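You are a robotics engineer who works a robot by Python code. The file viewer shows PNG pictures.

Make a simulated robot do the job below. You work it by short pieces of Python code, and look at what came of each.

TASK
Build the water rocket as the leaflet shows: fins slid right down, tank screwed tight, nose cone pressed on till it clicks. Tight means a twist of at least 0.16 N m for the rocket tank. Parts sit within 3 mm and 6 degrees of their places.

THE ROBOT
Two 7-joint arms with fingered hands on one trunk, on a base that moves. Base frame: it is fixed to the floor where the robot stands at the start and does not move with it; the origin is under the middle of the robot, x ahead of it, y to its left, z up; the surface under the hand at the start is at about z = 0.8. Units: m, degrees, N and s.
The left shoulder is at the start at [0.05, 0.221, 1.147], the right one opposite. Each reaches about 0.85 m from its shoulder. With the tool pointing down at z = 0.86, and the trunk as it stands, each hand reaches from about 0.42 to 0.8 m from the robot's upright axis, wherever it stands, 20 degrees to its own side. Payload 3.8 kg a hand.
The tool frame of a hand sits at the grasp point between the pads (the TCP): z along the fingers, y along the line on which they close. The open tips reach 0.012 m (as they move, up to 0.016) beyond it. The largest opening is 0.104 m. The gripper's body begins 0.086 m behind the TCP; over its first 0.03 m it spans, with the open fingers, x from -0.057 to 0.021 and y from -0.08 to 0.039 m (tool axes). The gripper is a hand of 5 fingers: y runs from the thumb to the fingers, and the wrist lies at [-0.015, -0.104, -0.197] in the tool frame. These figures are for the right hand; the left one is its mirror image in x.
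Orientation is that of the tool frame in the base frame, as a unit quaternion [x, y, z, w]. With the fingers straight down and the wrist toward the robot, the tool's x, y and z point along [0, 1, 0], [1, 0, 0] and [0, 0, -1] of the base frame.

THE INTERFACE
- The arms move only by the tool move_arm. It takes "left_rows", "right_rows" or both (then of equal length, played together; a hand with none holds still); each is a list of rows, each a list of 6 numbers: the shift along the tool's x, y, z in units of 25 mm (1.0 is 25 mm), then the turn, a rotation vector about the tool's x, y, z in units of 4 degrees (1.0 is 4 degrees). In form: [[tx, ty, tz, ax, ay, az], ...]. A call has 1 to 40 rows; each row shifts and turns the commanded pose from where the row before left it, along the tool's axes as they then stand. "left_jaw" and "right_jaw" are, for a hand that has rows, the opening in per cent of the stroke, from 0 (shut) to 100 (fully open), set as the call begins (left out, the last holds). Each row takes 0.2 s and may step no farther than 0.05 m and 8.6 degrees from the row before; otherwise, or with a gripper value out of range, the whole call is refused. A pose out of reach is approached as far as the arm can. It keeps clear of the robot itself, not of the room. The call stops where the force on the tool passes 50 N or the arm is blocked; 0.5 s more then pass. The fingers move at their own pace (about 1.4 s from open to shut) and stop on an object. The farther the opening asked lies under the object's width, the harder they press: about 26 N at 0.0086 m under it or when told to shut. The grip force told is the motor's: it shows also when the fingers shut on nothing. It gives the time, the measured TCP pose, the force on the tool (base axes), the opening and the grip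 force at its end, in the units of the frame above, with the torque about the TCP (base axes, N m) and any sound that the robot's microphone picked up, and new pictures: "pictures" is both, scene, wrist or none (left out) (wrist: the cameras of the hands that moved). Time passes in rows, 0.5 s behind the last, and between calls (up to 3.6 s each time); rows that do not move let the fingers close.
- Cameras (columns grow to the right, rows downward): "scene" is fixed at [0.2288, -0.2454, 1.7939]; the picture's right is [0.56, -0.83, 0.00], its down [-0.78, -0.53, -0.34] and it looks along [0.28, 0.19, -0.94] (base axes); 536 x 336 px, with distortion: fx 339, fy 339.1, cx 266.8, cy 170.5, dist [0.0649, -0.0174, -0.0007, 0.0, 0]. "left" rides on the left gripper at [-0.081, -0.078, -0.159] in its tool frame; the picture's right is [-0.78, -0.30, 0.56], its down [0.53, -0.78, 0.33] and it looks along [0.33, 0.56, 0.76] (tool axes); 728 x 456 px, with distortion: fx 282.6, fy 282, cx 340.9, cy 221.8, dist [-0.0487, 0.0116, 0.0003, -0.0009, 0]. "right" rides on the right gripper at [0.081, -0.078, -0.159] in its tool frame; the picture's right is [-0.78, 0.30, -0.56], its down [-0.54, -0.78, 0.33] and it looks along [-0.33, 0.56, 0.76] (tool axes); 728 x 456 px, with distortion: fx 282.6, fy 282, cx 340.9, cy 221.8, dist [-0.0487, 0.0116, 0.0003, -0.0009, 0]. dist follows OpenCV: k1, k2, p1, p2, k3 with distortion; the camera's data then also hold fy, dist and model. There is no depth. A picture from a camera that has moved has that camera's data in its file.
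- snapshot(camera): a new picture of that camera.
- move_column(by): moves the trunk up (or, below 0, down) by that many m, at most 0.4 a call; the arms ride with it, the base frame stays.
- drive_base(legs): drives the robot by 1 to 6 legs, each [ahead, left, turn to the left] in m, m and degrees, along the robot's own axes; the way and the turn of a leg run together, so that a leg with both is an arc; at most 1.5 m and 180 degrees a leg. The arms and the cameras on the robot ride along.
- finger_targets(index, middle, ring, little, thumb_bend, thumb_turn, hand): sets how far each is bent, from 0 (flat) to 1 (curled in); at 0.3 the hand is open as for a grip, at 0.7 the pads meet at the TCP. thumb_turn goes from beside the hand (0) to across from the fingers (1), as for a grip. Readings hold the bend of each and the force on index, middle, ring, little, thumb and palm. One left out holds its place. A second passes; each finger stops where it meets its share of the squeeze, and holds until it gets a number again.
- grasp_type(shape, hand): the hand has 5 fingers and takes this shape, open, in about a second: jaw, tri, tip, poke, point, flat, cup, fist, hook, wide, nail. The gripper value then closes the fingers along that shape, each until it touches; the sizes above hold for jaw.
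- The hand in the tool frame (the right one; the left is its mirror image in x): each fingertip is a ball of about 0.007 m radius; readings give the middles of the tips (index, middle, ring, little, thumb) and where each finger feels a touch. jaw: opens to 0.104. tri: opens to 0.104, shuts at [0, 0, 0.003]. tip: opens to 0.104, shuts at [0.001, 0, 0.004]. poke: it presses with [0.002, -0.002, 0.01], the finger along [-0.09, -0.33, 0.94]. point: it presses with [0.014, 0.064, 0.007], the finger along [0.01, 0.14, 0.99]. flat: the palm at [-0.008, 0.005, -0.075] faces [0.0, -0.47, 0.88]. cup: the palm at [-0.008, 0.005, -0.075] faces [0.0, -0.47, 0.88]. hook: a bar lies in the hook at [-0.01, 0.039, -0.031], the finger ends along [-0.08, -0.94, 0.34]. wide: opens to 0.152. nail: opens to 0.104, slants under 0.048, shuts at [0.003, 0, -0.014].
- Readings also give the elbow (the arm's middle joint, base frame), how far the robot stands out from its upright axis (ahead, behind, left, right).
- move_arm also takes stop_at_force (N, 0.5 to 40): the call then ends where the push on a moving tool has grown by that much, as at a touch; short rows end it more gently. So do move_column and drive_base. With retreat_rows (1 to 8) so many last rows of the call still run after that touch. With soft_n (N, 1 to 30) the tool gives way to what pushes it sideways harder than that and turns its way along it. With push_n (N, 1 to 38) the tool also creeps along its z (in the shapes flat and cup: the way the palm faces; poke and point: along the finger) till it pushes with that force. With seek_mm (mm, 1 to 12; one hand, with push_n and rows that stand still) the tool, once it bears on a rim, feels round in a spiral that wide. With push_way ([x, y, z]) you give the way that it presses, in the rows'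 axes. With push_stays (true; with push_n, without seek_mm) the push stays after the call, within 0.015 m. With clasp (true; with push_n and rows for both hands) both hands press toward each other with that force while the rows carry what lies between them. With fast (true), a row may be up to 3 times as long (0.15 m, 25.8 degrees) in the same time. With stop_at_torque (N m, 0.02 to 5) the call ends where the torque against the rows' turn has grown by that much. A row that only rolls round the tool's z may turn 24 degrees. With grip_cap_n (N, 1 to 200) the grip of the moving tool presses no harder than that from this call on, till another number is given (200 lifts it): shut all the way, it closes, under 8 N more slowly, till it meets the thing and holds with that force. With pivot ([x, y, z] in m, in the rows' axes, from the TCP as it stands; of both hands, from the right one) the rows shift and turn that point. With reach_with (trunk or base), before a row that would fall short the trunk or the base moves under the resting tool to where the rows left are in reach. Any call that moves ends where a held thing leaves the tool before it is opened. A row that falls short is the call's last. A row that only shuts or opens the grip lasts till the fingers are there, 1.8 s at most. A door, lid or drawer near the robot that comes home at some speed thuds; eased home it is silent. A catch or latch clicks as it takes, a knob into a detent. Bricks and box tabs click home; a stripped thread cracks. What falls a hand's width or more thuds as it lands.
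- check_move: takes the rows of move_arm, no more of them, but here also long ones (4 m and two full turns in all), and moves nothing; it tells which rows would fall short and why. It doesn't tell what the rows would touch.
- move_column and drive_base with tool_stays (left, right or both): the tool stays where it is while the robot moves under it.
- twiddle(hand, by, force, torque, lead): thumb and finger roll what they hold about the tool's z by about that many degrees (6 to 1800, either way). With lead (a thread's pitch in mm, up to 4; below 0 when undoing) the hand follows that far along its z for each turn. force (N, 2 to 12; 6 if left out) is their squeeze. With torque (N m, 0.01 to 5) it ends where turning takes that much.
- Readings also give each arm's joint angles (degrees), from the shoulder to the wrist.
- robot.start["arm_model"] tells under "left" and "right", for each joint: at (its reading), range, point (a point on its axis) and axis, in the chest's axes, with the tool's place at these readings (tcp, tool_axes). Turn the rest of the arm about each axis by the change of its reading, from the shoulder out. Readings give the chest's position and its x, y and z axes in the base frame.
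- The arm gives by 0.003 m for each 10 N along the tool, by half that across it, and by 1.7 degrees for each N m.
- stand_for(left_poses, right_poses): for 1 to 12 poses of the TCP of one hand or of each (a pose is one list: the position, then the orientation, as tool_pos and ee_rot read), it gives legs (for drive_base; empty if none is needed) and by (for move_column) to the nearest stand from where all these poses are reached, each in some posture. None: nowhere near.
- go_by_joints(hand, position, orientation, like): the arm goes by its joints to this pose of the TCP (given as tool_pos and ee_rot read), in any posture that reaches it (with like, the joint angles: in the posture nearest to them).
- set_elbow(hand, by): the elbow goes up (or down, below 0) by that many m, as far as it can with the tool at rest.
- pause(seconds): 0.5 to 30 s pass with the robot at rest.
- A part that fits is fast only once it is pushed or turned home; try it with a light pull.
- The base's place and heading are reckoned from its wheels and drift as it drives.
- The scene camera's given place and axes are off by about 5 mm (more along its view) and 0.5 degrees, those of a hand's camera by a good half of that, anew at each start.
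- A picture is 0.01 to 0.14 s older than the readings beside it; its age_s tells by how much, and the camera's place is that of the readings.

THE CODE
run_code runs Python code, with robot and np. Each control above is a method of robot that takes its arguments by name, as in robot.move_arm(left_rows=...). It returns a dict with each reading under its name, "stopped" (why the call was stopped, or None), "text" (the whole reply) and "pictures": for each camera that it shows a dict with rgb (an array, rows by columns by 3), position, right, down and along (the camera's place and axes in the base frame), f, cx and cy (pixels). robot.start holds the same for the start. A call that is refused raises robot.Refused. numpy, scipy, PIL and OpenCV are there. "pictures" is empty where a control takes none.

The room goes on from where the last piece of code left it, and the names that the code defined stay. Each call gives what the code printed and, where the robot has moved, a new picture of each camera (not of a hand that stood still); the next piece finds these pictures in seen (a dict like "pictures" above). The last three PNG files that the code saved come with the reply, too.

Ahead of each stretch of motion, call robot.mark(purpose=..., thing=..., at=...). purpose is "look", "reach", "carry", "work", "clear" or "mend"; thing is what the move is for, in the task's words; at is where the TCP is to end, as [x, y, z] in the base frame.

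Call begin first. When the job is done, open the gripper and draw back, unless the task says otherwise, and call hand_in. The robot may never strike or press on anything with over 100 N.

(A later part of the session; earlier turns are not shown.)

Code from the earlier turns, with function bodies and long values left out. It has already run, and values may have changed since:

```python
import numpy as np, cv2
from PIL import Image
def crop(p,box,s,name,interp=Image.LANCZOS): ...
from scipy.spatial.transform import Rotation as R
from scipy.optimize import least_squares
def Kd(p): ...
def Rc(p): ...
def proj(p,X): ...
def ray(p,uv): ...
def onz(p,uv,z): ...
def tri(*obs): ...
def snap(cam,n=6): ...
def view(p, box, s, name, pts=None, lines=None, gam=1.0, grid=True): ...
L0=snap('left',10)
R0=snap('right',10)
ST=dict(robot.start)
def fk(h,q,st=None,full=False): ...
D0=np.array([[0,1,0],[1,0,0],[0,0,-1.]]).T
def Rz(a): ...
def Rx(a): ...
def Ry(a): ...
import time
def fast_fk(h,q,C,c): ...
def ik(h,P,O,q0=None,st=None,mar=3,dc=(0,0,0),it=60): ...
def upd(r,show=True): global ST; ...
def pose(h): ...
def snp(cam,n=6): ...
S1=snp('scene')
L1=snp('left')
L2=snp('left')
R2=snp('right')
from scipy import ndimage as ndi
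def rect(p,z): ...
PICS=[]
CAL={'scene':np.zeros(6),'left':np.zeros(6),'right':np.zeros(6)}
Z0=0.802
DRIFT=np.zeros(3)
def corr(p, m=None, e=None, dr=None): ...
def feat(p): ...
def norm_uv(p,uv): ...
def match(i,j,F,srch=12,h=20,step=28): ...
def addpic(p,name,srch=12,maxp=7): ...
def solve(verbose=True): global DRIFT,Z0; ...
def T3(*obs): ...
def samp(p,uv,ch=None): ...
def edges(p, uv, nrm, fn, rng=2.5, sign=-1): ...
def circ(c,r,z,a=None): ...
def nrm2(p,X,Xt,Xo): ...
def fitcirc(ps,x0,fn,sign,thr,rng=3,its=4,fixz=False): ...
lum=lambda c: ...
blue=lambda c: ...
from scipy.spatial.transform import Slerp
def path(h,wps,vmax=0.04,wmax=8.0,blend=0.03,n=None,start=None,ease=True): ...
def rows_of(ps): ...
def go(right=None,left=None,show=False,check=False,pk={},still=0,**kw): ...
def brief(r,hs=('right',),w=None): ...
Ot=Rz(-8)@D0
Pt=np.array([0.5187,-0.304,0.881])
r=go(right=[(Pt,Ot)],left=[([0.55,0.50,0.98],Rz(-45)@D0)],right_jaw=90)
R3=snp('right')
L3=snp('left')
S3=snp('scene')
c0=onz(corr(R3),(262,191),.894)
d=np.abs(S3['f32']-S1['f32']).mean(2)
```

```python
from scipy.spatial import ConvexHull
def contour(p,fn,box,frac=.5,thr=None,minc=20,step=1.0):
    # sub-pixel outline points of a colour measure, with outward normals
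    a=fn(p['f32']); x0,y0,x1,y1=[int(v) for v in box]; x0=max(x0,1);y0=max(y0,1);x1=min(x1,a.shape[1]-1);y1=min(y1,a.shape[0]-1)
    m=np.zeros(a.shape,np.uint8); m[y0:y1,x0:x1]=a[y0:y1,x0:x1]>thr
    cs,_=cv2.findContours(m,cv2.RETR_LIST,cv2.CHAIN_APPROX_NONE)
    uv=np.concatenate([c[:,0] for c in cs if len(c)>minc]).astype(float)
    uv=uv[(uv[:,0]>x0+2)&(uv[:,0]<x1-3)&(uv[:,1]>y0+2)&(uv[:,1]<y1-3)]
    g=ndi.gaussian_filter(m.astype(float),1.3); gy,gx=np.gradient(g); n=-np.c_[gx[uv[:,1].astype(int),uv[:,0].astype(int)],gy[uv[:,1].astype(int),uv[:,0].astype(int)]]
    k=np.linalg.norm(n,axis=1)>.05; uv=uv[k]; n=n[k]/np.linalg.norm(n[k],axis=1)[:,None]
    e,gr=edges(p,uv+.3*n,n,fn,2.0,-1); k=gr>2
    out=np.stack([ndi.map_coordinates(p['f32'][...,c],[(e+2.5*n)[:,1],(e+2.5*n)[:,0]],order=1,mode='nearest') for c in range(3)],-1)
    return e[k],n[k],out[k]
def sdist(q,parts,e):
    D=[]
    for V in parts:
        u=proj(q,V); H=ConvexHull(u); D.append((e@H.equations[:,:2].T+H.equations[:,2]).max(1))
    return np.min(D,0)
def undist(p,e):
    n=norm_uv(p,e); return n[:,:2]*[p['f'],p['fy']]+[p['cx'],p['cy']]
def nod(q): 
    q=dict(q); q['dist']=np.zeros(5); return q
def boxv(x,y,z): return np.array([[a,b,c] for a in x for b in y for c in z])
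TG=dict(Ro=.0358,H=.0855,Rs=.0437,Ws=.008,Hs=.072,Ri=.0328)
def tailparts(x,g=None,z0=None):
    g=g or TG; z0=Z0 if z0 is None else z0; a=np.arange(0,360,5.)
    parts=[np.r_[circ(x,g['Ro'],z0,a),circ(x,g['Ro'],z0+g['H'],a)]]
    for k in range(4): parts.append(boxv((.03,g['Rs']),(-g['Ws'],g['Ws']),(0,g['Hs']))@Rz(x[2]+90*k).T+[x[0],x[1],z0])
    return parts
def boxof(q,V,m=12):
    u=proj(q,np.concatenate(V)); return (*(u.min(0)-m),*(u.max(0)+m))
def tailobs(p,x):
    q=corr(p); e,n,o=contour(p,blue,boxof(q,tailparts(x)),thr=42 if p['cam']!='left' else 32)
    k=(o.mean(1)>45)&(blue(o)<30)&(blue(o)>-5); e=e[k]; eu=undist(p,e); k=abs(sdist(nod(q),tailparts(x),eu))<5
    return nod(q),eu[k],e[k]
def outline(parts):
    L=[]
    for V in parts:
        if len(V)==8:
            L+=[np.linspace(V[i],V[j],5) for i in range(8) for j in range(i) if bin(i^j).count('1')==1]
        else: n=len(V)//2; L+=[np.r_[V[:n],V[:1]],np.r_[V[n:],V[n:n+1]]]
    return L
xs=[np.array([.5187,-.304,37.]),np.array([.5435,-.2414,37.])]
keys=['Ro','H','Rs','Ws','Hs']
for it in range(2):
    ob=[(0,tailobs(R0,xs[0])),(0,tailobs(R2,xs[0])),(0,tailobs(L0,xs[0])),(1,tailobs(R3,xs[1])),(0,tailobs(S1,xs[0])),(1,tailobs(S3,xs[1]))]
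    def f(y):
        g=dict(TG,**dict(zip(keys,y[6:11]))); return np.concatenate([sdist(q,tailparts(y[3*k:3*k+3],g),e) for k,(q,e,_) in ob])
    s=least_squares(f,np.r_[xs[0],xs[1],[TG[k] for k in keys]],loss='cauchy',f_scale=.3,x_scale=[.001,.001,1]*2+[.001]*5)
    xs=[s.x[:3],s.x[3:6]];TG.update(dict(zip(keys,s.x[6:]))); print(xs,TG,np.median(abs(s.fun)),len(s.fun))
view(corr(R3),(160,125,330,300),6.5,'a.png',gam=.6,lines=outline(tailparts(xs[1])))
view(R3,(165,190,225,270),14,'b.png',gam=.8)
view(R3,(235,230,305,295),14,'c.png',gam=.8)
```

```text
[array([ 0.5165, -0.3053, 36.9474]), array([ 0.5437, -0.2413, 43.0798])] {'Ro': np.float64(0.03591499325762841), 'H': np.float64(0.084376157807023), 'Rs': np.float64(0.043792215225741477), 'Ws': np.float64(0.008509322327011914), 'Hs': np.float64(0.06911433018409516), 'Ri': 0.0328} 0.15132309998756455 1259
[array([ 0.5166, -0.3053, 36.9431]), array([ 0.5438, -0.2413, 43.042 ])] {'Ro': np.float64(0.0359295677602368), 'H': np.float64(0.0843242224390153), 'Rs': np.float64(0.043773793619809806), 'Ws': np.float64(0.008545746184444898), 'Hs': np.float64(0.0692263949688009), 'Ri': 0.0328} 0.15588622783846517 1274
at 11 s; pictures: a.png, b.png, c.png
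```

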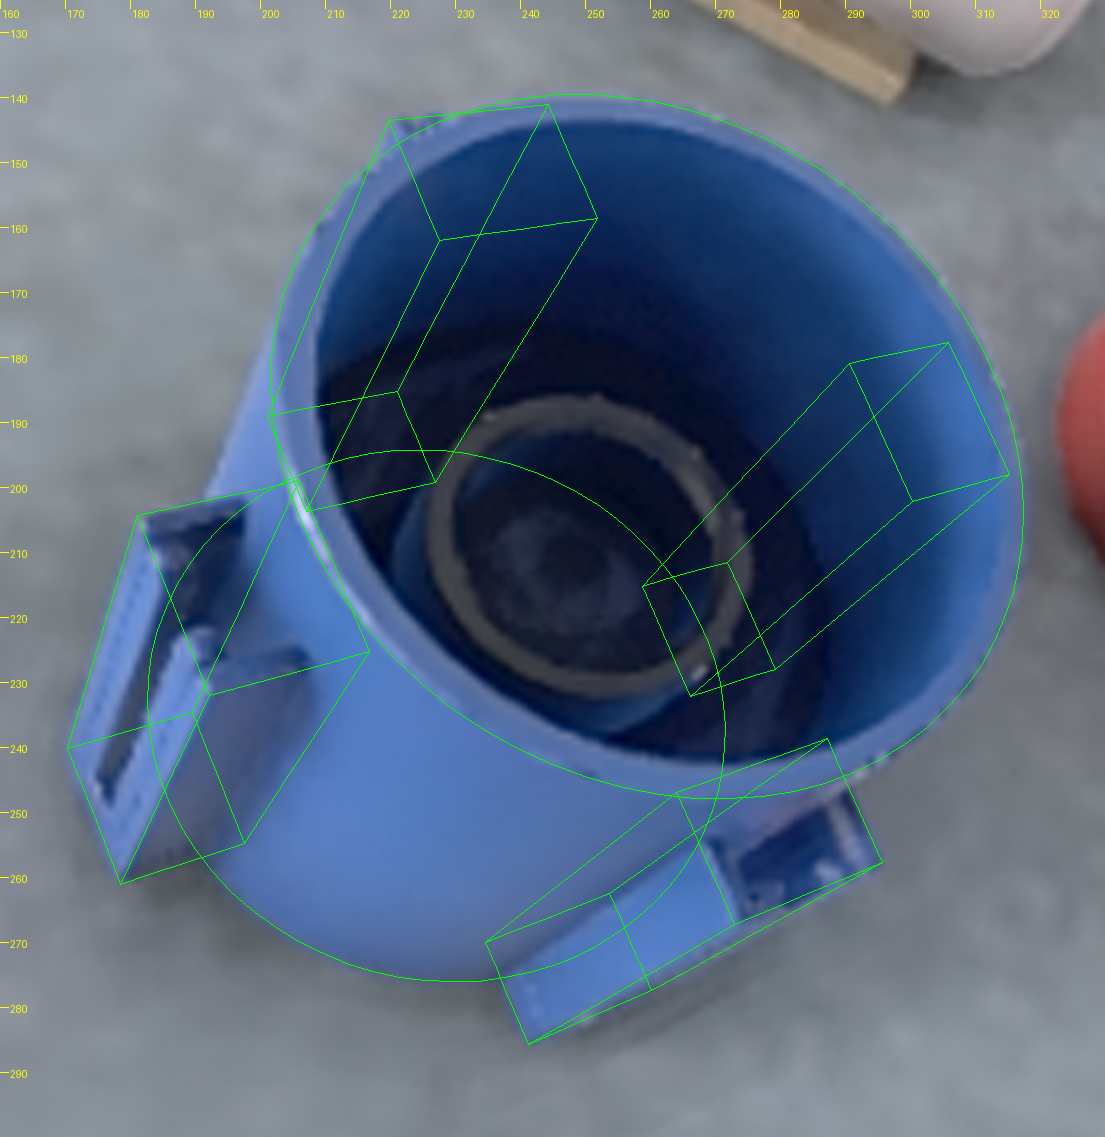

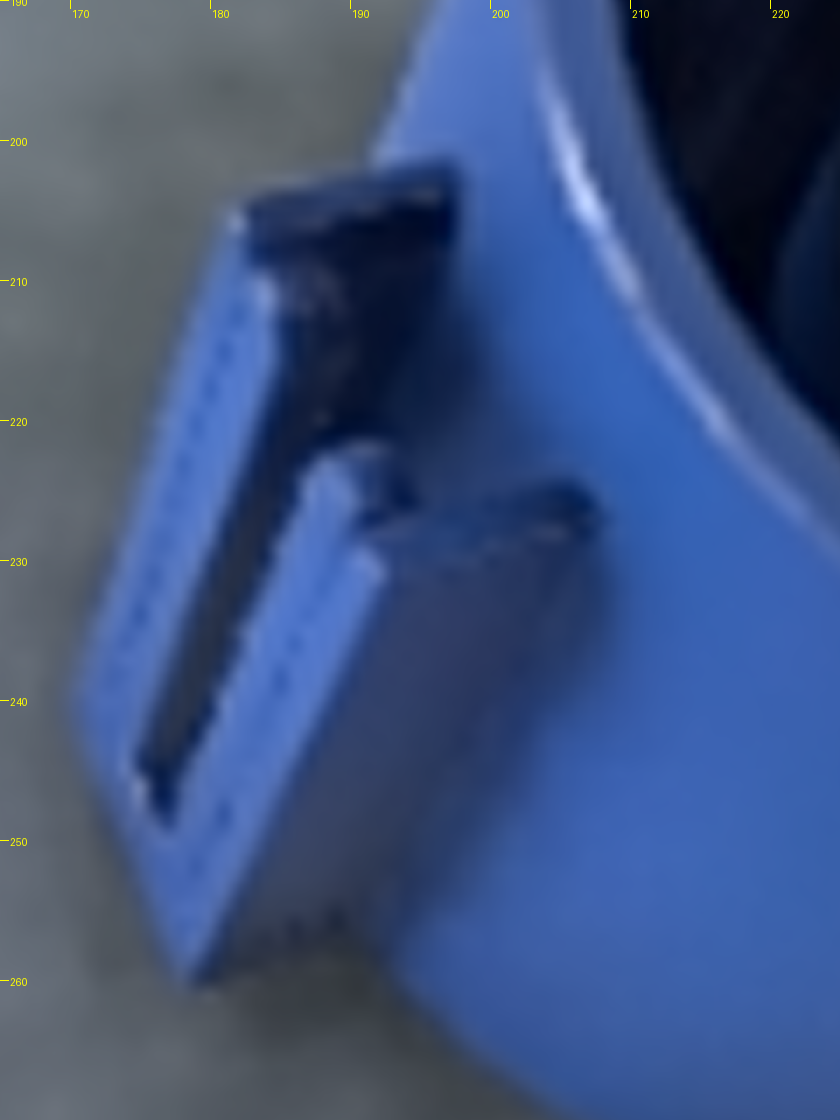

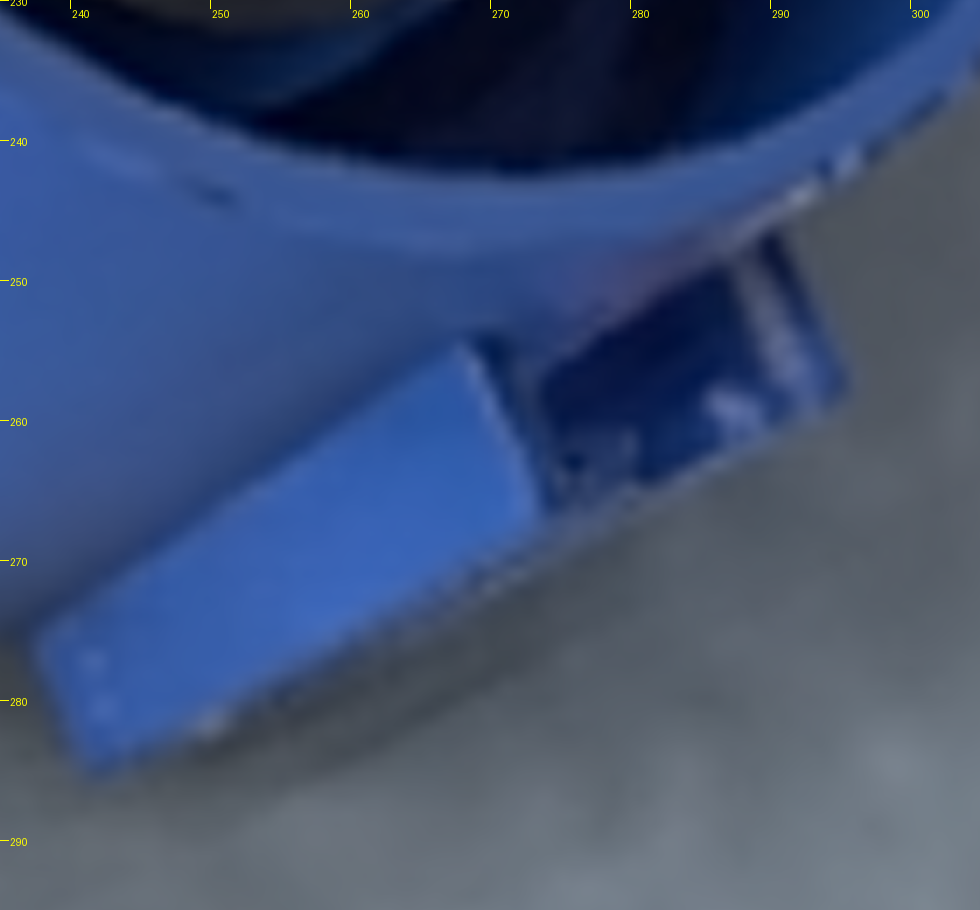

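```python
Ot=Rz(-2)@D0; Pt=np.array([0.5438,-0.2413,0.884])
robot.mark(purpose='mend',thing='rocket tail',at=list(Pt))
r=go(right=[([0.539,-0.283,0.885],Rz(-4)@D0),(Pt,Ot)],right_jaw=100,stop_at_force=4,pk=dict(vmax=0.012,blend=0.01))
R4=snp('right')
```

```text
t 14.0 stopped: None ["right joints allow a turn about the tool's z of: [180.0, -120.0]"]
right P [ 0.5458 -0.2441  0.8836] yaw -1.9 z [ 0.  0. -1.] F [-0.4, 0.0, 0.6] T [-0.01, -0.01, -0.03] w 0.1012 g 0.1 ff [0.0, 0.0, 0.1, 0.0, 0.0, 0.0] q [35.4, 72.2, -28.6, 102.7, 58.7, -59.5, 26.9] err_mm [ 2.  -2.8 -0.4] deg [0.  0.  0.1]
at 14 s; pictures: scene, right
```

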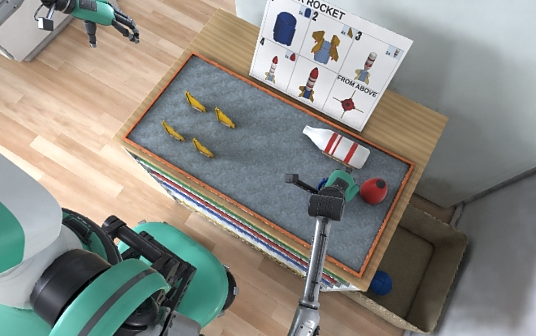

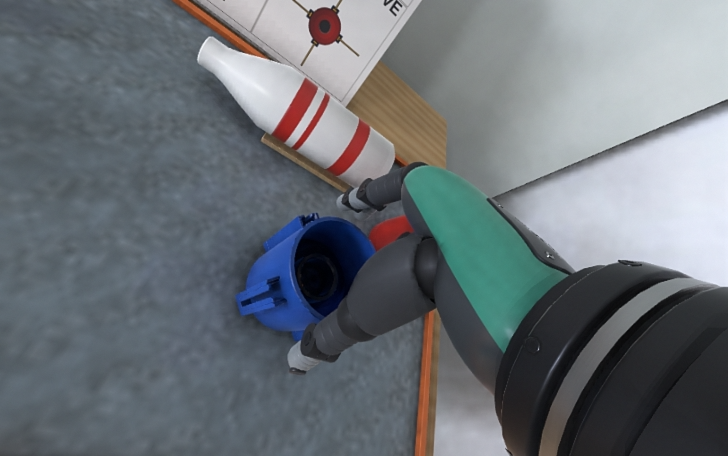

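```python
def fittail(ps,x0,show=None):
    x=np.array(x0,float)
    for it in range(2):
        ob=[tailobs(p,x) for p in ps]
        s=least_squares(lambda y:np.concatenate([sdist(q,tailparts(y),e) for q,e,_ in ob]),x,loss='cauchy',f_scale=.3,x_scale=[.001,.001,1]); x=s.x
    print('tail',x,'med',np.median(abs(s.fun)).round(2),len(s.fun))
    if show: 
        b=boxof(corr(ps[0]),tailparts(x),25); view(corr(ps[0]),b,1000/max(b[2]-b[0],b[3]-b[1]),show,gam=.6,lines=outline(tailparts(x)))
    return x
print(r['text'])
rs=robot.snapshot(camera='right'); print({k:v for k,v in rs.items() if k!='pictures'}, rs['pictures']['right']['position'],R4['position'])
x=fittail([R4],xs[1],'a.png')
addpic(R4,'R4');solve()
x=fittail([R4],xs[1],'a.png')
```

```text
clock: 14.0
left_tool_pos: [0.5514, 0.4988, 0.9773]
left_ee_rot: [0.925, 0.381, 0.002, 0.001]
left_wrist_force: [-0.3, 0.3, -0.3]
left_wrist_torque: [0.0, 0.0, 0.0]
left_width: 0.1036
left_grasp_force: 0.0
left_shape: jaw
left_bend: [0.3, 0.3, 0.3, 0.3, 0.3, 0.97]
left_finger forces: [0.0, 0.0, 0.1, 0.0, 0.0, 0.0]
left_fingertips: [[-0.006, 0.0576, 0.0029], [0.0109, 0.0588, 0.004], [0.0278, 0.06, 0.0002], [0.0436, 0.0566, -0.0192], [0.0004, -0.059, 0.0021]]
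left_joint angles: [63.9, 66.8, -41.8, 88.1, 95.4, -73.4, -31.7]
left_elbow: [0.1721, 0.632, 1.092]
right_tool_pos: [0.5458, -0.2441, 0.8836]
right_ee_rot: [0.719, 0.695, 0.0, 0.0]
right_wrist_force: [-0.4, 0.0, 0.6]
right_wrist_torque: [-0.01, -0.01, -0.03]
right_width: 0.1012
right_grasp_force: 0.1
right_shape: tri
right_bend: [0.31, 0.3, 0.95, 0.96, 0.32, 0.97]
right_finger forces: [0.0, 0.0, 0.1, 0.0, 0.0, 0.0]
right_fingertips: [[0.0088, 0.0562, 0.0043], [-0.0086, 0.0594, 0.0038], [-0.0255, -0.0074, -0.0549], [-0.0359, -0.0091, -0.0613], [0.0001, -0.0594, 0.0016]]
right_joint angles: [35.4, 72.2, -28.6, 102.7, 58.7, -59.5, 26.9]
right_elbow: [0.1232, -0.3443, 1.0693]
right joints allow a turn about the tool's z of: [180.0, -120.0]
trunk travel left (down, up): [-0.225, 0.231]
robot x, y, heading: [-0.0016, 0.1504, 0.7]
stands out: [0.633, 0.317, 0.55, 0.566]
chest position: [0.0113, 0.1493, 1.1537]
chest axes: [[0.9902, 0.0045, -0.1394], [-0.0046, 1.0, 0.0], [0.1394, 0.0006, 0.9902]]
{'stopped': None, 'text': 'taken', 'taken': ''} [ 0.4702 -0.1595  1.0422] [ 0.4702 -0.1595  1.0422]
tail [ 0.5447 -0.241  42.9461] med 0.13 250
scene [-2.36  4.45  7.75  0.09  0.18 -0.16] [1.31 1.22 1.84 0.04 0.05 0.08]
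left [ 0.06  2.12 -5.25 -0.39  0.26  0.27] [1.09 0.9  1.4  0.07 0.07 0.08]
right [ 0.89  2.72 -0.98  0.05  0.1   0.07] [1.13 1.02 1.41 0.07 0.06 0.08]
Z0 0.8084 1.64 drift [1.12 0.72 0.09]
S2 [0. 0. 0. 0. 0. 0.]
R0 [ 0.1  -0.59  0.2   0.01  0.01  0.01]
L0 [-0.08  0.61  0.18  0.06  0.07 -0.06]
R1 [ 0.09 -0.04  0.22 -0.06 -0.06 -0.05]
L1 [-0.03 -0.36 -1.1   0.03  0.11 -0.01]
R2 [ 0.01  0.27 -0.67 -0.01 -0.02 -0.05]
L2 [ 0.19 -0.42  0.35 -0.08 -0.03  0.04]
R3 [ 0.49  0.43  0.15  0.02 -0.07  0.06]
L3 [-0.03  0.28  0.63  0.02  0.01 -0.01]
R4 [-0.68 -0.18  0.1   0.04  0.08  0.03]
{'S2R0': (81, 0.06), 'S2L0': (163, 0.07), 'R0L0': (86, 0.05), 'R0R1': (93, 0.04), 'S2R1': (132, 0.06), 'L0R1': (142, 0.06), 'R1L1': (119, 0.04), 'L0L1': (163, 0.06), 'S2L1': (168, 0.05), 'R0L1': (66, 0.05), 'R1R2': (68, 0.05), 'R0R2': (71, 0.06), 'S2R2': (56, 0.07), 'L0R2': (64, 0.07), 'L1R2': (45, 0.05), 'R1L2': (118, 0.04), 'L1L2': (199, 0.06), 'L0L2': (162, 0.06), 'S2L2': (167, 0.06), 'R0L2': (65, 0.05), 'R2L2': (44, 0.08), 'R1R3': (32, 0.07), 'R2R3': (34, 0.06), 'R0R3': (35, 0.07), 'S2R3': (30, 0.13), 'L0R3': (30, 0.08), 'L1R3': (22, 0.09), 'L2R3': (22, 0.09), 'L0L3': (48, 0.11), 'L2L3': (73, 0.09), 'L1L3': (73, 0.09), 'S2L3': (74, 0.08), 'R1L3': (23, 0.09), 'R0L3': (7, 0.17), 'R1R4': (56, 0.03), 'R0R4': (57, 0.03), 'R2R4': (45, 0.04), 'R3R4': (30, 0.08), 'S2R4': (51, 0.04), 'L0R4': (55, 0.05), 'L1R4': (46, 0.03)}
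tail [ 0.5436 -0.2411 42.9859] med 0.11 250
at 14 s; pictures: a.png
```

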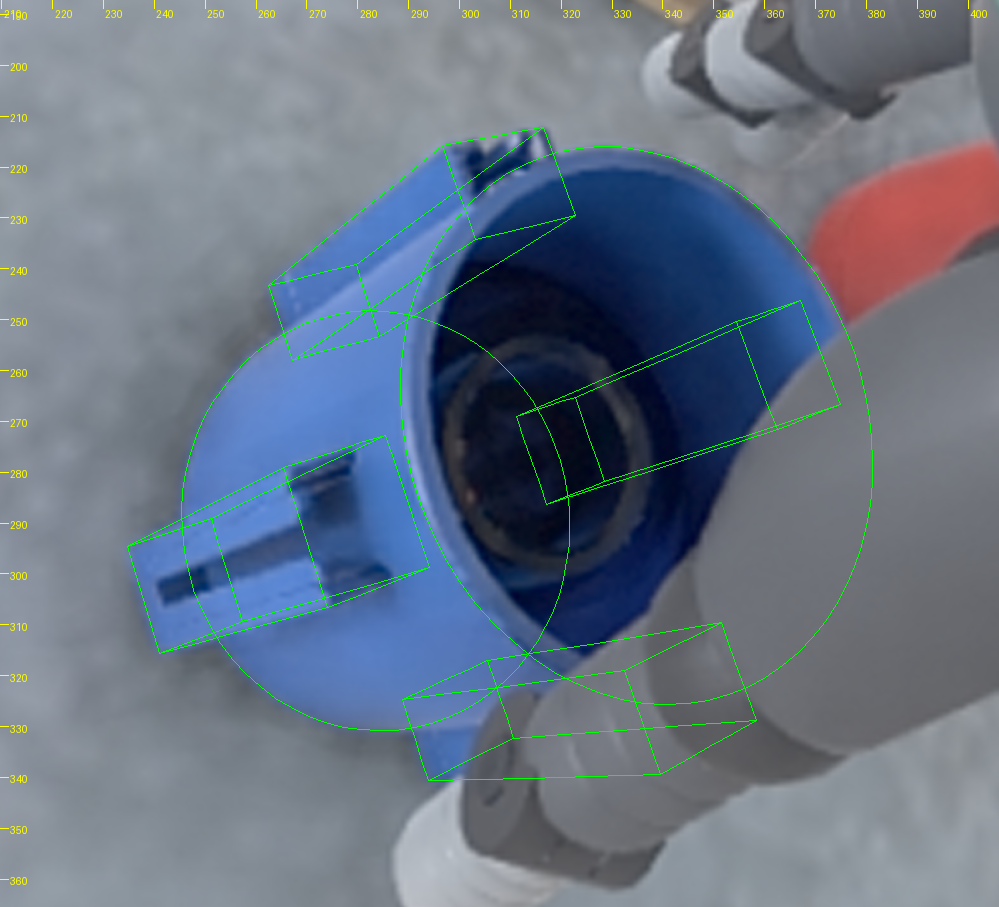

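```python
yel=lambda c:(c[...,0]+c[...,1])/2-c[...,2]
FG=dict(tr=.003,wr=.005,h=.065,S=.060,zb=0.0,zt=.02,u1=.008,tp=.0013)
def finlocal(g=None):
    g=g or FG
    rail=boxv((0,g['tr']),(-g['wr'],g['wr']),(0,g['h']))
    poly=[(0.001,0),(g['S'],g['zb']),(g['S'],g['zt']),(g['u1'],g['h']),(0.001,g['h'])]
    return [rail,np.array([[u,w,z] for w in (-g['tp'],g['tp']) for u,z in poly])]
def finparts(x,g=None):
    # x: origin xyz, heading, lean about own u, pitch about own w (deg)
    M=Rz(x[3])@Rx(x[4])@Ry(x[5]); return [V@M.T+x[:3] for V in finlocal(g)]
def finobs(p,parts,q=None,tol=4,thr=None):
    q=q or corr(p)
    e,n,o=contour(p,yel,boxof(q,parts,8),thr=thr or {'left':38,'right':40,'scene':50}[p['cam']],minc=8)
    k=(yel(o)<8); e=e[k]; eu=undist(p,e); k=abs(sdist(nod(q),parts,eu))<tol
    return nod(q),eu[k],e[k]
FX=[np.array([.457,.281,Z0,-85,0,0]),np.array([.463,.171,Z0,-85,0,0]),np.array([.577,.288,Z0,-86,0,0]),np.array([.583,.180,Z0,-85,0,0])]
fk_=['tr','wr','h','S','zb','zt','u1','tp']
for it in range(3):
    ob=[(k,finobs(p,finparts(FX[k]),tol=5 if it==0 else 2)) for k in range(4) for p in (L1,L2,L3,S1,S3)]
    def f(y):
        g=dict(zip(fk_,y[13:])); o=[]
        for k,(q,e,_) in ob:
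            if len(e): o.append(sdist(q,finparts(np.r_[y[3*k:3*k+2],y[12],y[3*k+2],0,0],g),e))
        return np.concatenate(o)
    s=least_squares(f,np.r_[np.concatenate([[x[0],x[1],x[3]] for x in FX]),FX[0][2],[FG[k] for k in fk_]],loss='cauchy',f_scale=.4,x_scale=[.001,.001,1]*4+[.001]*9,diff_step=None,max_nfev=40)
    y=s.x; FX=[np.r_[y[3*k:3*k+2],y[12],y[3*k+2],0,0] for k in range(4)]; FG=dict(zip(fk_,y[13:]))
    print(np.array(FX),{k:round(v*1000,1) for k,v in FG.items()},np.median(abs(s.fun)))
ol=sum([outline(finparts(x)) for x in FX],[])
view(corr(L3),(420,0,600,150),6.5,'a.png',gam=.6,lines=ol)
view(corr(L2),(360,220,530,380),7,'b.png',gam=.6,lines=ol)
```

```text
[[  0.4536   0.2808   0.8099 -86.0514   0.       0.    ]
 [  0.4606   0.1712   0.8099 -86.2395   0.       0.    ]
 [  0.573    0.2886   0.8099 -86.4164   0.       0.    ]
 [  0.5801   0.1788   0.8099 -86.6863   0.       0.    ]] {'tr': np.float64(0.9), 'wr': np.float64(5.1), 'h': np.float64(71.3), 'S': np.float64(60.6), 'zb': np.float64(-0.3), 'zt': np.float64(25.3), 'u1': np.float64(8.6), 'tp': np.float64(-1.3)} 0.16676800732403763
[[  0.4536   0.2807   0.8099 -86.4135   0.       0.    ]
 [  0.4605   0.1712   0.8099 -86.3354   0.       0.    ]
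 [  0.5729   0.2886   0.8099 -86.4388   0.       0.    ]
 [  0.58     0.1788   0.8099 -86.7054   0.       0.    ]] {'tr': np.float64(0.9), 'wr': np.float64(5.1), 'h': np.float64(71.4), 'S': np.float64(60.6), 'zb': np.float64(0.3), 'zt': np.float64(25.3), 'u1': np.float64(9.5), 'tp': np.float64(-1.3)} 0.1753111071560376
[[  0.4536   0.2807   0.8099 -86.4135   0.       0.    ]
 [  0.4605   0.1712   0.8099 -86.3354   0.       0.    ]
 [  0.5729   0.2886   0.8099 -86.4388   0.       0.    ]
 [  0.58     0.1788   0.8099 -86.7054   0.       0.    ]] {'tr': np.float64(0.9), 'wr': np.float64(5.1), 'h': np.float64(71.4), 'S': np.float64(60.6), 'zb': np.float64(0.3), 'zt': np.float64(25.3), 'u1': np.float64(9.5), 'tp': np.float64(-1.3)} 0.17531034450995442
at 14 s; pictures: a.png, b.png
```

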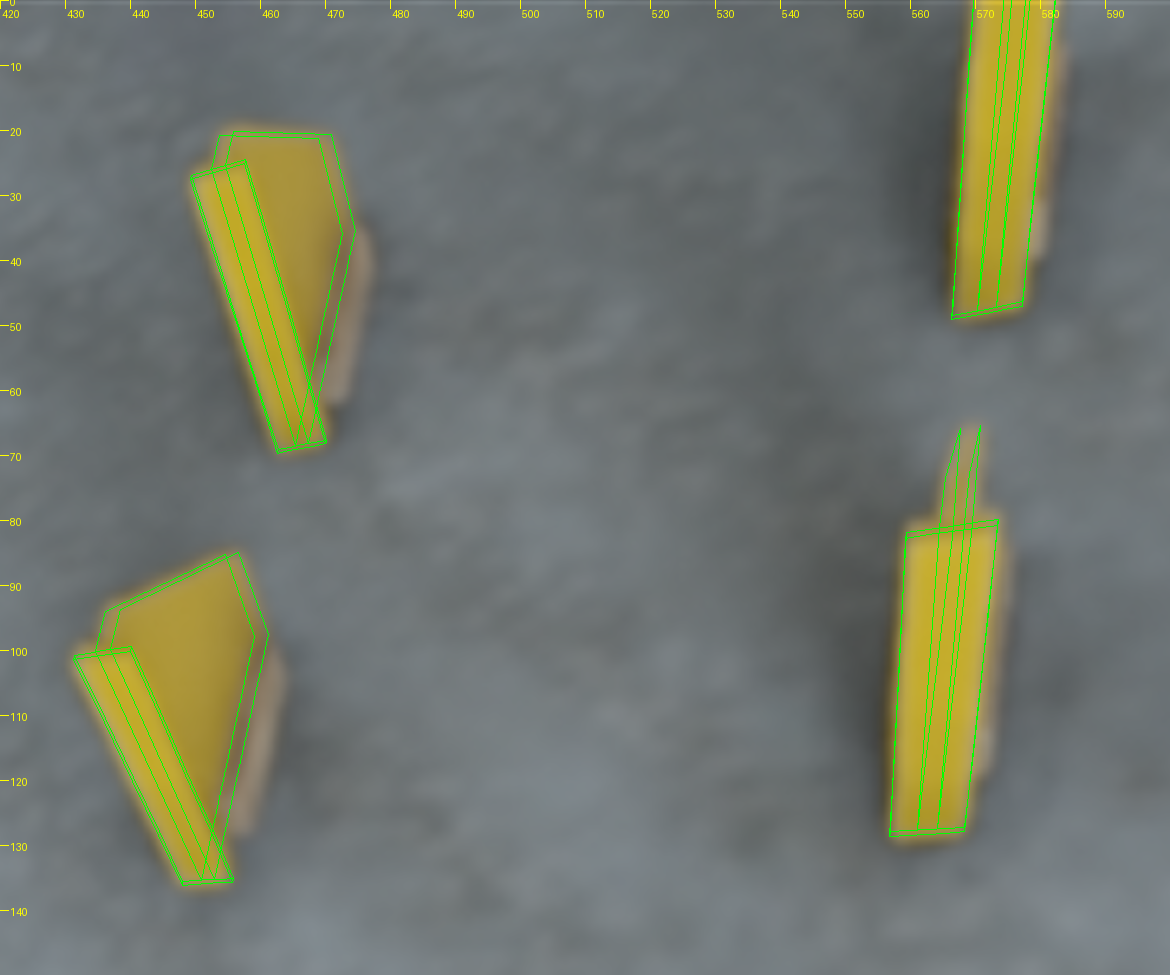

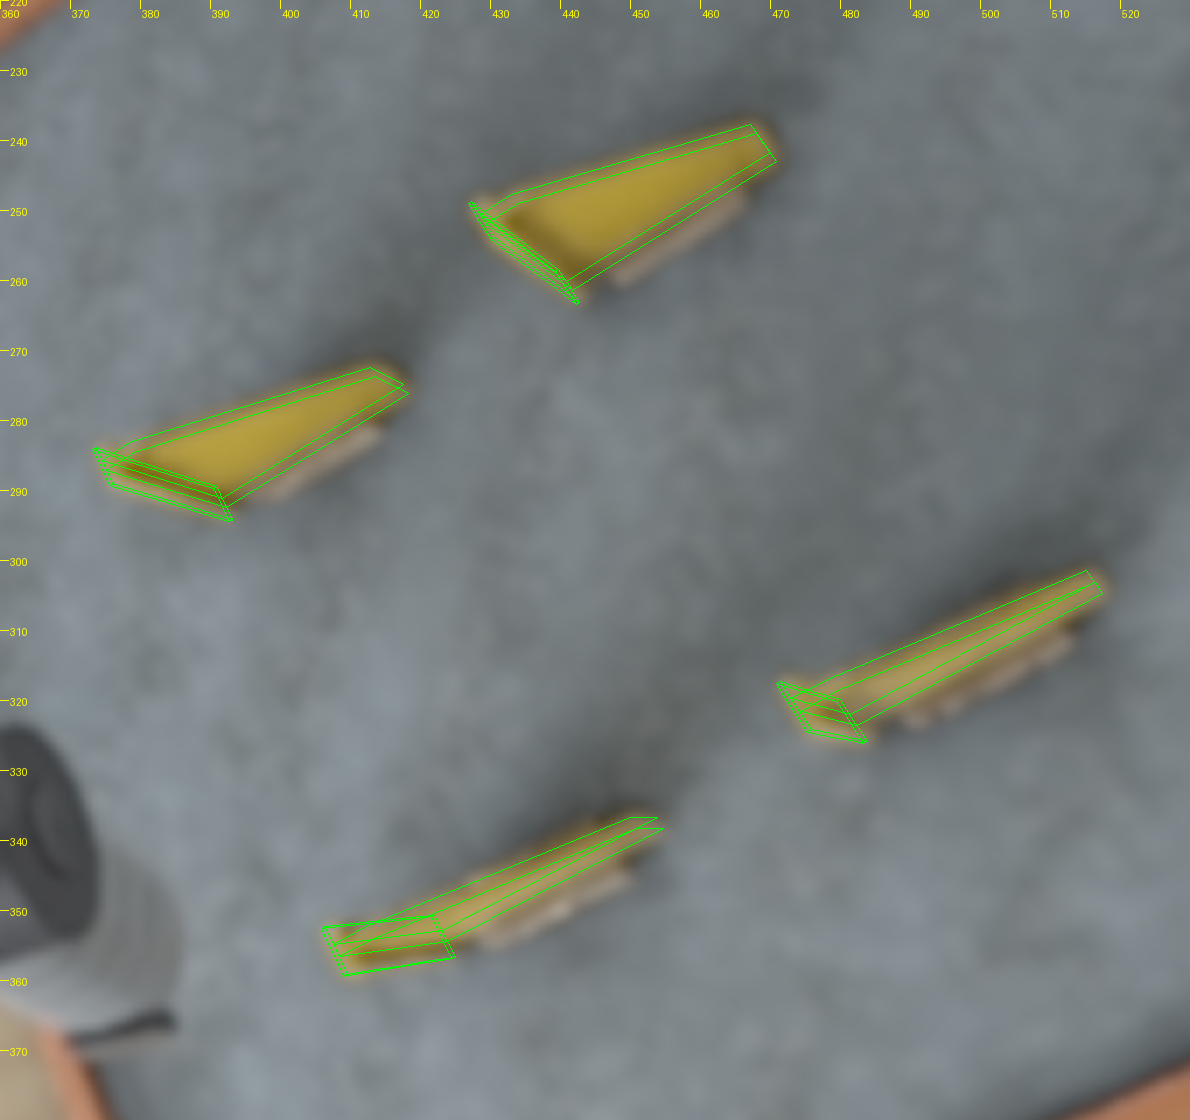

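```python
FG['tp']=.0013;FG['tr']=.003
qn=np.array(ST['right_joint angles'])
for cen in [(0.50,0.0),(0.52,0.0),(0.54,0.0),(0.51,-0.05),(0.53,-0.05),(0.51,0.04)]:
    out=[]
    for sgn in (1,-1):
        q=qn;last=None
        for yaw in range(0,sgn*240,sgn*5):
            ok=True
            for z in (0.85,0.95):
                P=np.array([*cen,z])+Rz(yaw)@np.array([0,-0.0645,0])
                q,e=ik('right',P,Rz(yaw)@D0,q,mar=6); ok&=e<1
            if not ok: break
            last=(yaw,q.round())
        out.append(last)
    print(cen,out)
```

```text
(0.5, 0.0) [(220, array([ 117.,   15., -117.,   79.,  124., -109., -164.])), (-90, array([ 119.,   30., -113.,  109.,   94., -109.,  164.]))]
(0.52, 0.0) [(215, array([ 117.,   11., -121.,   69.,  127., -109., -166.])), (-90, array([ 118.,   29., -112.,  105.,   92., -109.,  160.]))]
(0.54, 0.0) [(125, array([  88.,   10.,  -52.,   30.,   90., -109., -102.])), (-105, array([ 134.,    9., -136.,   91.,  120.,  -93.,  162.]))]
(0.51, -0.05) [(215, array([ 118.,   20., -120.,   78.,  123., -109., -165.])), (-95, array([ 120.,   36., -115.,  109.,   93., -109.,  162.]))]
(0.53, -0.05) [(205, array([ 117.,   14., -125.,   64.,  130., -109., -165.])), (-100, array([ 120.,   32., -116.,  101.,   95., -109.,  163.]))]
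(0.51, 0.04) [(220, array([ 117.,    6., -119.,   70.,  127., -109., -165.])), (-85, array([ 117.,   24., -111.,  105.,   93., -109.,  161.]))]
at 14 s; pictures: none, as the robot has not moved
```

```python
robot.mark(purpose='reach',thing='rocket tail',at=[0.5436,-0.2411,0.884])
r=go(right=[([0.5436,-0.2411,0.8836],Ot)],right_jaw=55,grip_cap_n=12,still=3)
print(r['right_fingertips'])
```

```text
t 15.5 stopped: None ["right joints allow a turn about the tool's z of: [170.0, -130.0]"]
right P [ 0.5436 -0.2401  0.8833] yaw -1.9 z [ 0.  0. -1.] F [0.6, -0.3, -0.4] T [0.0, 0.01, -0.02] w 0.0658 g 12.2 ff [5.7, 4.9, 0.0, 0.0, 10.9, 0.1] q [35.0, 72.7, -28.5, 103.6, 58.6, -59.5, 27.7] err_mm [ 0.   1.  -0.3] deg [0.  0.  0.1]
[[0.0091, 0.0405, 0.004], [-0.0092, 0.0401, 0.0042], [-0.0238, -0.0062, -0.0617], [-0.036, -0.0072, -0.0671], [-0.0007, -0.0388, 0.0035]]
at 16 s; pictures: scene, right
```

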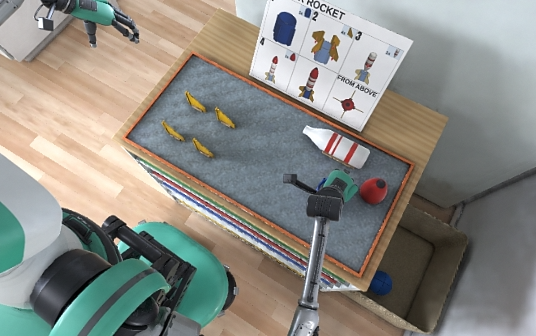

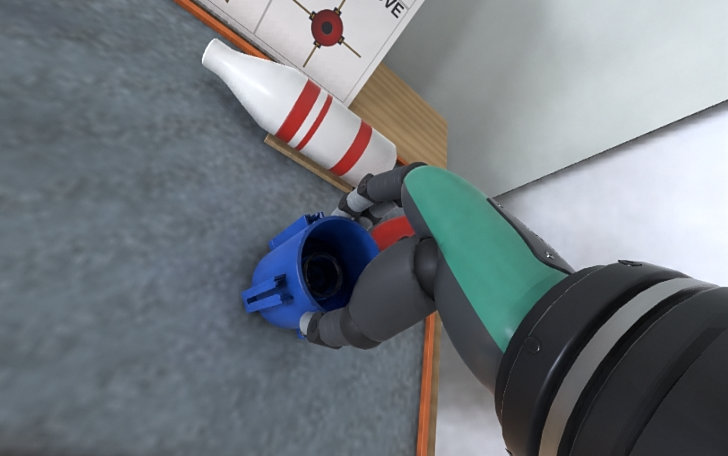

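```python
R5=snp('right'); x=fittail([R5],[.5436,-.2411,43]); P,O=pose('right'); print('in tool',O.T@(np.r_[x[:2],P[2]]-P))
Pd=np.array([0.51,-0.025,0.8833]);Od=Rz(-27)@D0
robot.mark(purpose='carry',thing='rocket tail',at=list(Pd))
r=go(right=[(P+[0,0.005,0.025],O),(Pd+[0,-0.005,0.025],Od),(Pd+[0,0,0.005],Od)],pk=dict(vmax=0.03,blend=0.015))
R6=snp('right')
```

```text
tail [ 0.5448 -0.2426 42.5862] med 0.14 245
in tool [-0.0025  0.0013  0.    ]
t 18.0 stopped: None ["right joints allow a turn about the tool's z of: [90.0, -240.0]"]
right P [ 0.5085 -0.024   0.8884] yaw -26.9 z [-0.001 -0.006 -1.   ] F [-0.4, 0.2, -1.0] T [-0.01, 0.0, 0.01] w 0.0658 g 11.8 ff [5.8, 4.9, 0.0, 0.0, 11.0, 0.0] q [49.7, 40.2, -47.1, 118.0, 22.3, -104.2, 73.7] err_mm [-1.5  1.   0.1] deg [-0.3  0.1  0.1]
at 18 s; pictures: scene, right
```

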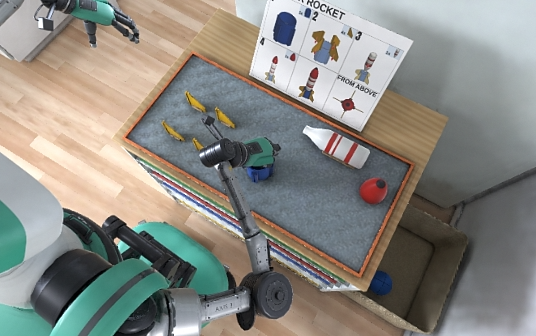

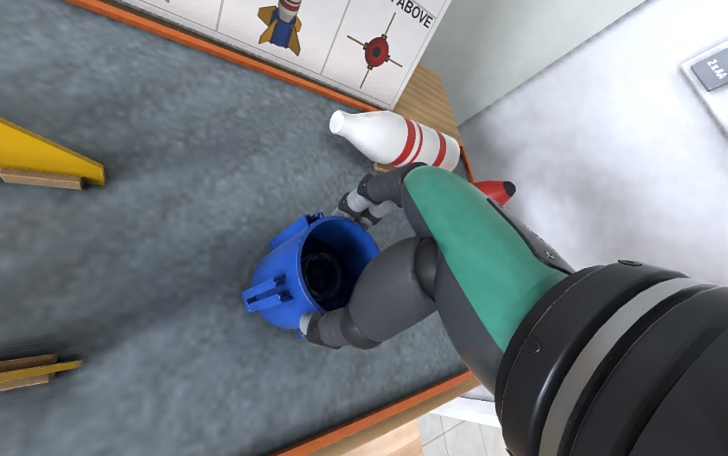

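```python
P,O=pose('right')
r=go(right=[(P+[0,0,-0.0065],O)],stop_at_force=3,pk=dict(vmax=0.003))
R7=snp('right')
addpic(R6,'R6');solve(False);print(CAL,Z0)
x=fittail([R7],[*P[:2],18],'a.png')
```

```text
t 19.6 stopped: stopped in row 4 (right hand): the force on the tool changed by as much as was asked; the commanded pose now lies on the row's line, as far along as the tool got ["right joints allow a turn about the tool's z of: [90.0, -240.0]", "stopped in row 4 (right hand): the force on the tool changed by as much as was asked; the commanded pose now lies on the row's line, as far along as the tool got"]
right P [ 0.5083 -0.0246  0.8828] yaw -27.0 z [-0.003 -0.007 -1.   ] F [0.4, 0.4, -0.8] T [0.0, 0.01, -0.02] w 0.0658 g 12.6 ff [5.9, 4.9, 0.0, 0.1, 11.1, 0.0] q [49.2, 40.3, -47.3, 117.9, 21.9, -103.7, 73.9] err_mm [-0.2 -0.6  0.9] deg [-0.1  0.1 -0.1]
{'scene': array([-3.466 ,  4.8763,  7.4365,  0.092 ,  0.2107, -0.0861]), 'left': array([-0.1009,  2.5041, -5.6104, -0.3485,  0.2835,  0.3212]), 'right': array([ 0.455 ,  3.315 , -1.9458,  0.023 ,  0.1248,  0.1257])} 0.8087206405875125
tail [ 0.5087 -0.0274 17.6304] med 0.17 268
at 20 s; pictures: scene, right, a.png
```

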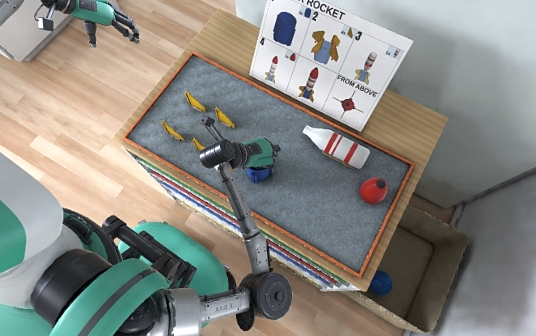

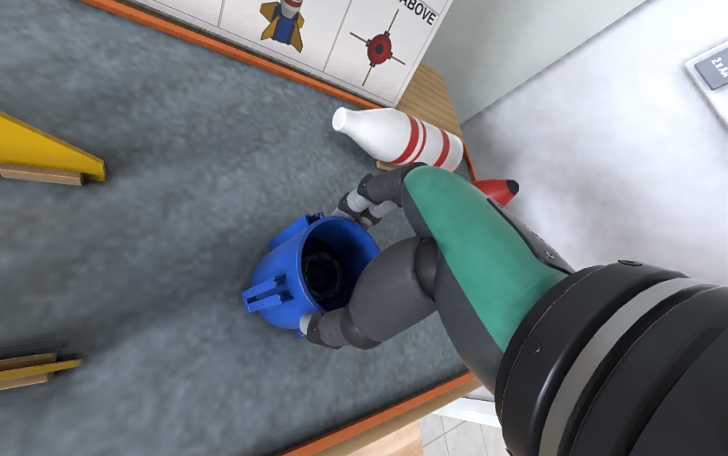

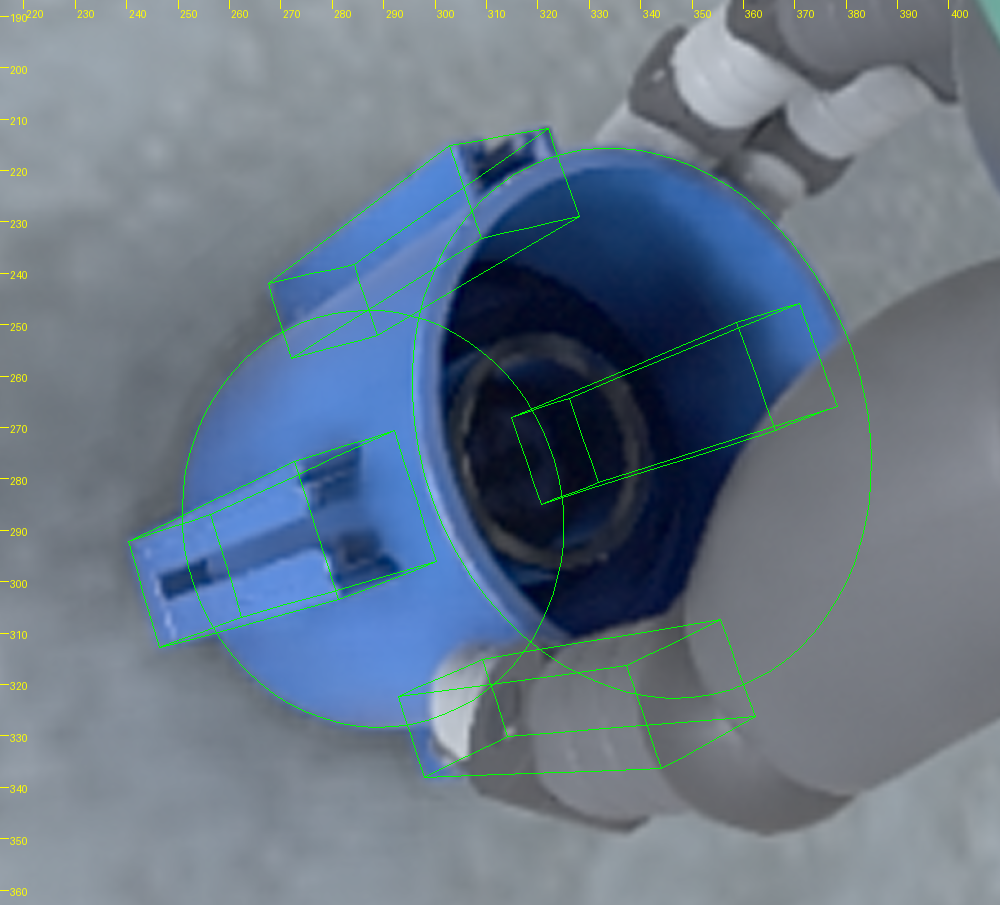

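```python
TX=x.copy()
def rel(h,d,n=1):  # n rows that shift by world vector d in all
    P,O=pose(h); return [[*map(float,O.T@np.array(d)/0.025/n),0,0,0]]*n
robot.mark(purpose='clear',thing='rocket tail',at=[0.508,-0.025,0.92])
r=upd(robot.move_arm(right_rows=[[0]*6]*2+rel('right',[0,0,.008])+rel('right',[0,0,.028],2),right_jaw=88),False);brief(r)
R8=snp('right')
UG,ZG=0.028,0.036
def fingrasp(x):
    return x[:3]+Rz(x[3])@np.array([UG,0,ZG]),Rz(x[3]+90)@D0
Pg,Og=fingrasp(FX[1])
robot.mark(purpose='reach',thing='fin 1',at=list(Pg))
r=go(right=[(Pg+[0.01,-0.05,0.075],Og),(Pg+[0,0,0.045],Og)],right_jaw=30,pk=dict(vmax=0.03,blend=0.02))
R9=snp('right');L9=snp('left');S9=snp('scene')
```

```text
t 22.1 stopped: None ["right joints allow a turn about the tool's z of: [90.0, -240.0]"]
right P [ 0.5074 -0.0264  0.9184] yaw -27.1 z [-0.001 -0.005 -1.   ] F [-0.1, -0.5, 0.0] T [0.01, 0.01, 0.0] w 0.0925 g 0.1 ff [0.1, 0.1, 0.0, 0.1, 0.1, 0.0] q [52.1, 39.6, -44.9, 119.3, 24.4, -108.1, 72.2]
t 24.1 stopped: None ["right joints allow a turn about the tool's z of: [100.0, -230.0]"]
right P [0.4653 0.1462 0.8887] yaw 3.6 z [ 0.003  0.003 -1.   ] F [0.0, 0.4, 0.4] T [0.01, -0.02, 0.03] w 0.0296 g 0.1 ff [0.1, 0.0, 0.0, 0.0, 0.0, 0.1] q [54.3, 24.1, -59.1, 118.2, 21.4, -99.2, 61.7] err_mm [ 3.   2.9 -2.2] deg [ 0.2 -0.2 -0. ]
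at 24 s; pictures: scene, right
```

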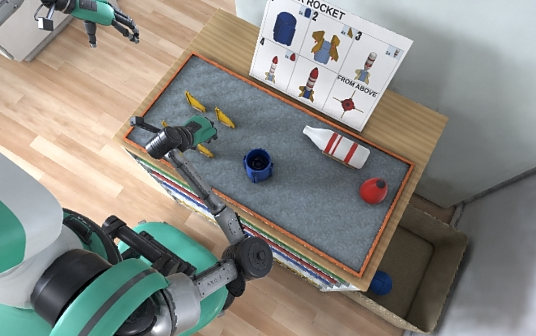

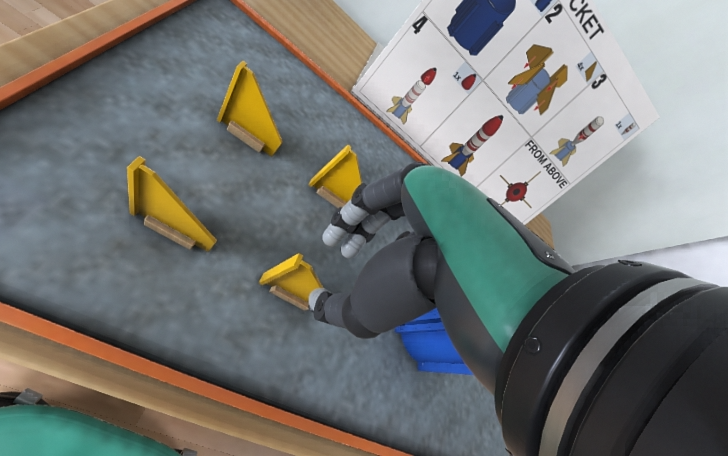

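```python
t=time.time()
addpic(R8,'R8');addpic(R9,'R9');addpic(L9,'L9')
def solve2(v=True):
    solve(False)
    if v:
        print({c:CAL[c].round(2) for c in CAL},round(Z0,4),DRIFT.round(1))
        for p in PICS[-6:]: print(p['name'],p['e'].round(2))
solve2();print(time.time()-t)
def refitfins(pics,ks,geo=True):
    global FG
    for it in range(2):
        ob=[(k,finobs(p,finparts(FX[k]),tol=5 if it==0 else 2)) for k in ks for p in pics]
        n=len(ks)
        def f(y):
            g=dict(zip(fk_,y[3*n+1:])) if geo else FG; o=[]
            for k,(q,e,_) in ob:
                j=ks.index(k)
                if len(e): o.append(sdist(q,finparts(np.r_[y[3*j:3*j+2],y[3*n],y[3*j+2],0,0],g),e)*{'right':1,'left':.5,'scene':.5}[q['cam']])
            return np.concatenate(o)
        s=least_squares(f,np.r_[np.concatenate([[FX[k][0],FX[k][1],FX[k][3]] for k in ks]),FX[ks[0]][2],[FG[k] for k in fk_] if geo else []],loss='cauchy',f_scale=.3,x_scale=[.001,.001,1]*n+[.001]*(9 if geo else 1),max_nfev=40)
        y=s.x
        for j,k in enumerate(ks): FX[k]=np.r_[y[3*j:3*j+2],y[3*n],y[3*j+2],0,0]
        if geo: FG=dict(zip(fk_,y[3*n+1:]))
    print(np.array(FX),{k:float(round(v*1000,1)) for k,v in FG.items()},np.median(abs(s.fun)))
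refitfins([R9,R6,L2,L3,S3],[0,1,2,3])
ol=sum([outline(finparts(x)) for x in FX],[])
view(corr(R9),(115,145,335,320),5.3,'a.png',gam=.8,lines=ol)
view(R9,(115,145,225,260),9,'b.png',gam=.8)
view(L9,(400,0,728,200),3.6,'c.png',gam=.6)
```

```text
{'scene': array([-2.05,  5.19,  7.08,  0.09,  0.19, -0.16]), 'left': array([ 0.58,  1.81, -5.83, -0.4 ,  0.29,  0.27]), 'right': array([ 1.27,  3.59, -1.18,  0.09,  0.13,  0.09])} 0.8084 [0.9 0.6 0.1]
L3 [ 0.19  0.06  0.59  0.02 -0.02 -0.  ]
R4 [-0.64 -0.3   0.02  0.03  0.11  0.04]
R6 [ 0.03  0.9   0.34  0.04 -0.01  0.05]
R8 [-0.33 -0.07  0.68 -0.   -0.1  -0.02]
R9 [ 0.39 -0.01 -0.62 -0.02 -0.09 -0.05]
L9 [-0.15 -0.17  0.11 -0.01  0.08 -0.01]
11.31764841079712
Traceback (most recent call last):
  File "code29", line 26, in <module>
    refitfins([R9,R6,L2,L3,S3],[0,1,2,3])
    ~~~~~~~~~^^^^^^^^^^^^^^^^^^^^^^^^^^^^
  File "code29", line 13, in refitfins
    ob=[(k,finobs(p,finparts(FX[k]),tol=5 if it==0 else 2)) for k in ks for p in pics]
           ~~~~~~^^^^^^^^^^^^^^^^^^^^^^^^^^^^^^^^^^^^^^^^^
  File "code23", line 14, in finobs
    e,n,o=contour(p,yel,boxof(q,parts,8),thr=thr or {'left':38,'right':40,'scene':50}[p['cam']],minc=8)
          ~~~~~~~^^^^^^^^^^^^^^^^^^^^^^^^^^^^^^^^^^^^^^^^^^^^^^^^^^^^^^^^^^^^^^^^^^^^^^^^^^^^^^^^^^^^^^
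  File "code20", line 8, in contour
    uv=np.concatenate([c[:,0] for c in cs if len(c)>minc]).astype(float)
       ~~~~~~~~~~~~~~^^^^^^^^^^^^^^^^^^^^^^^^^^^^^^^^^^^^^
ValueError: need at least one array to concatenate
at 24 s; pictures: none, as the robot has not moved
```

```python
def finobs(p,parts,q=None,tol=4,thr=None):
    q=q or corr(p)
    try: e,n,o=contour(p,yel,boxof(q,parts,8),thr=thr or {'left':38,'right':40,'scene':50}[p['cam']],minc=8)
    except Exception: return nod(q),np.zeros((0,2)),np.zeros((0,2))
    k=(yel(o)<8); e=e[k]
    if len(e)==0: return nod(q),e,e
    eu=undist(p,e); k=abs(sdist(nod(q),parts,eu))<tol
    return nod(q),eu[k],e[k]
refitfins([R9,R6,L2,L3,S3],[0,1,2,3])
ol=sum([outline(finparts(x)) for x in FX],[])
view(corr(R9),(115,145,335,320),5.3,'a.png',gam=.8,lines=ol)
view(R9,(115,145,225,260),9,'b.png',gam=.8)
view(L9,(400,0,728,200),3.6,'c.png',gam=.6)
```

```text
[[  0.4531   0.2803   0.8099 -86.3621   0.       0.    ]
 [  0.46     0.1703   0.8099 -87.0529   0.       0.    ]
 [  0.5727   0.2878   0.8099 -86.7994   0.       0.    ]
 [  0.5798   0.1781   0.8099 -86.5264   0.       0.    ]] {'tr': 3.3, 'wr': 5.0, 'h': 70.0, 'S': 61.4, 'zb': -1.4, 'zt': 24.2, 'u1': 11.2, 'tp': 1.4} 0.1045926051727406
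at 24 s; pictures: a.png, b.png, c.png
```

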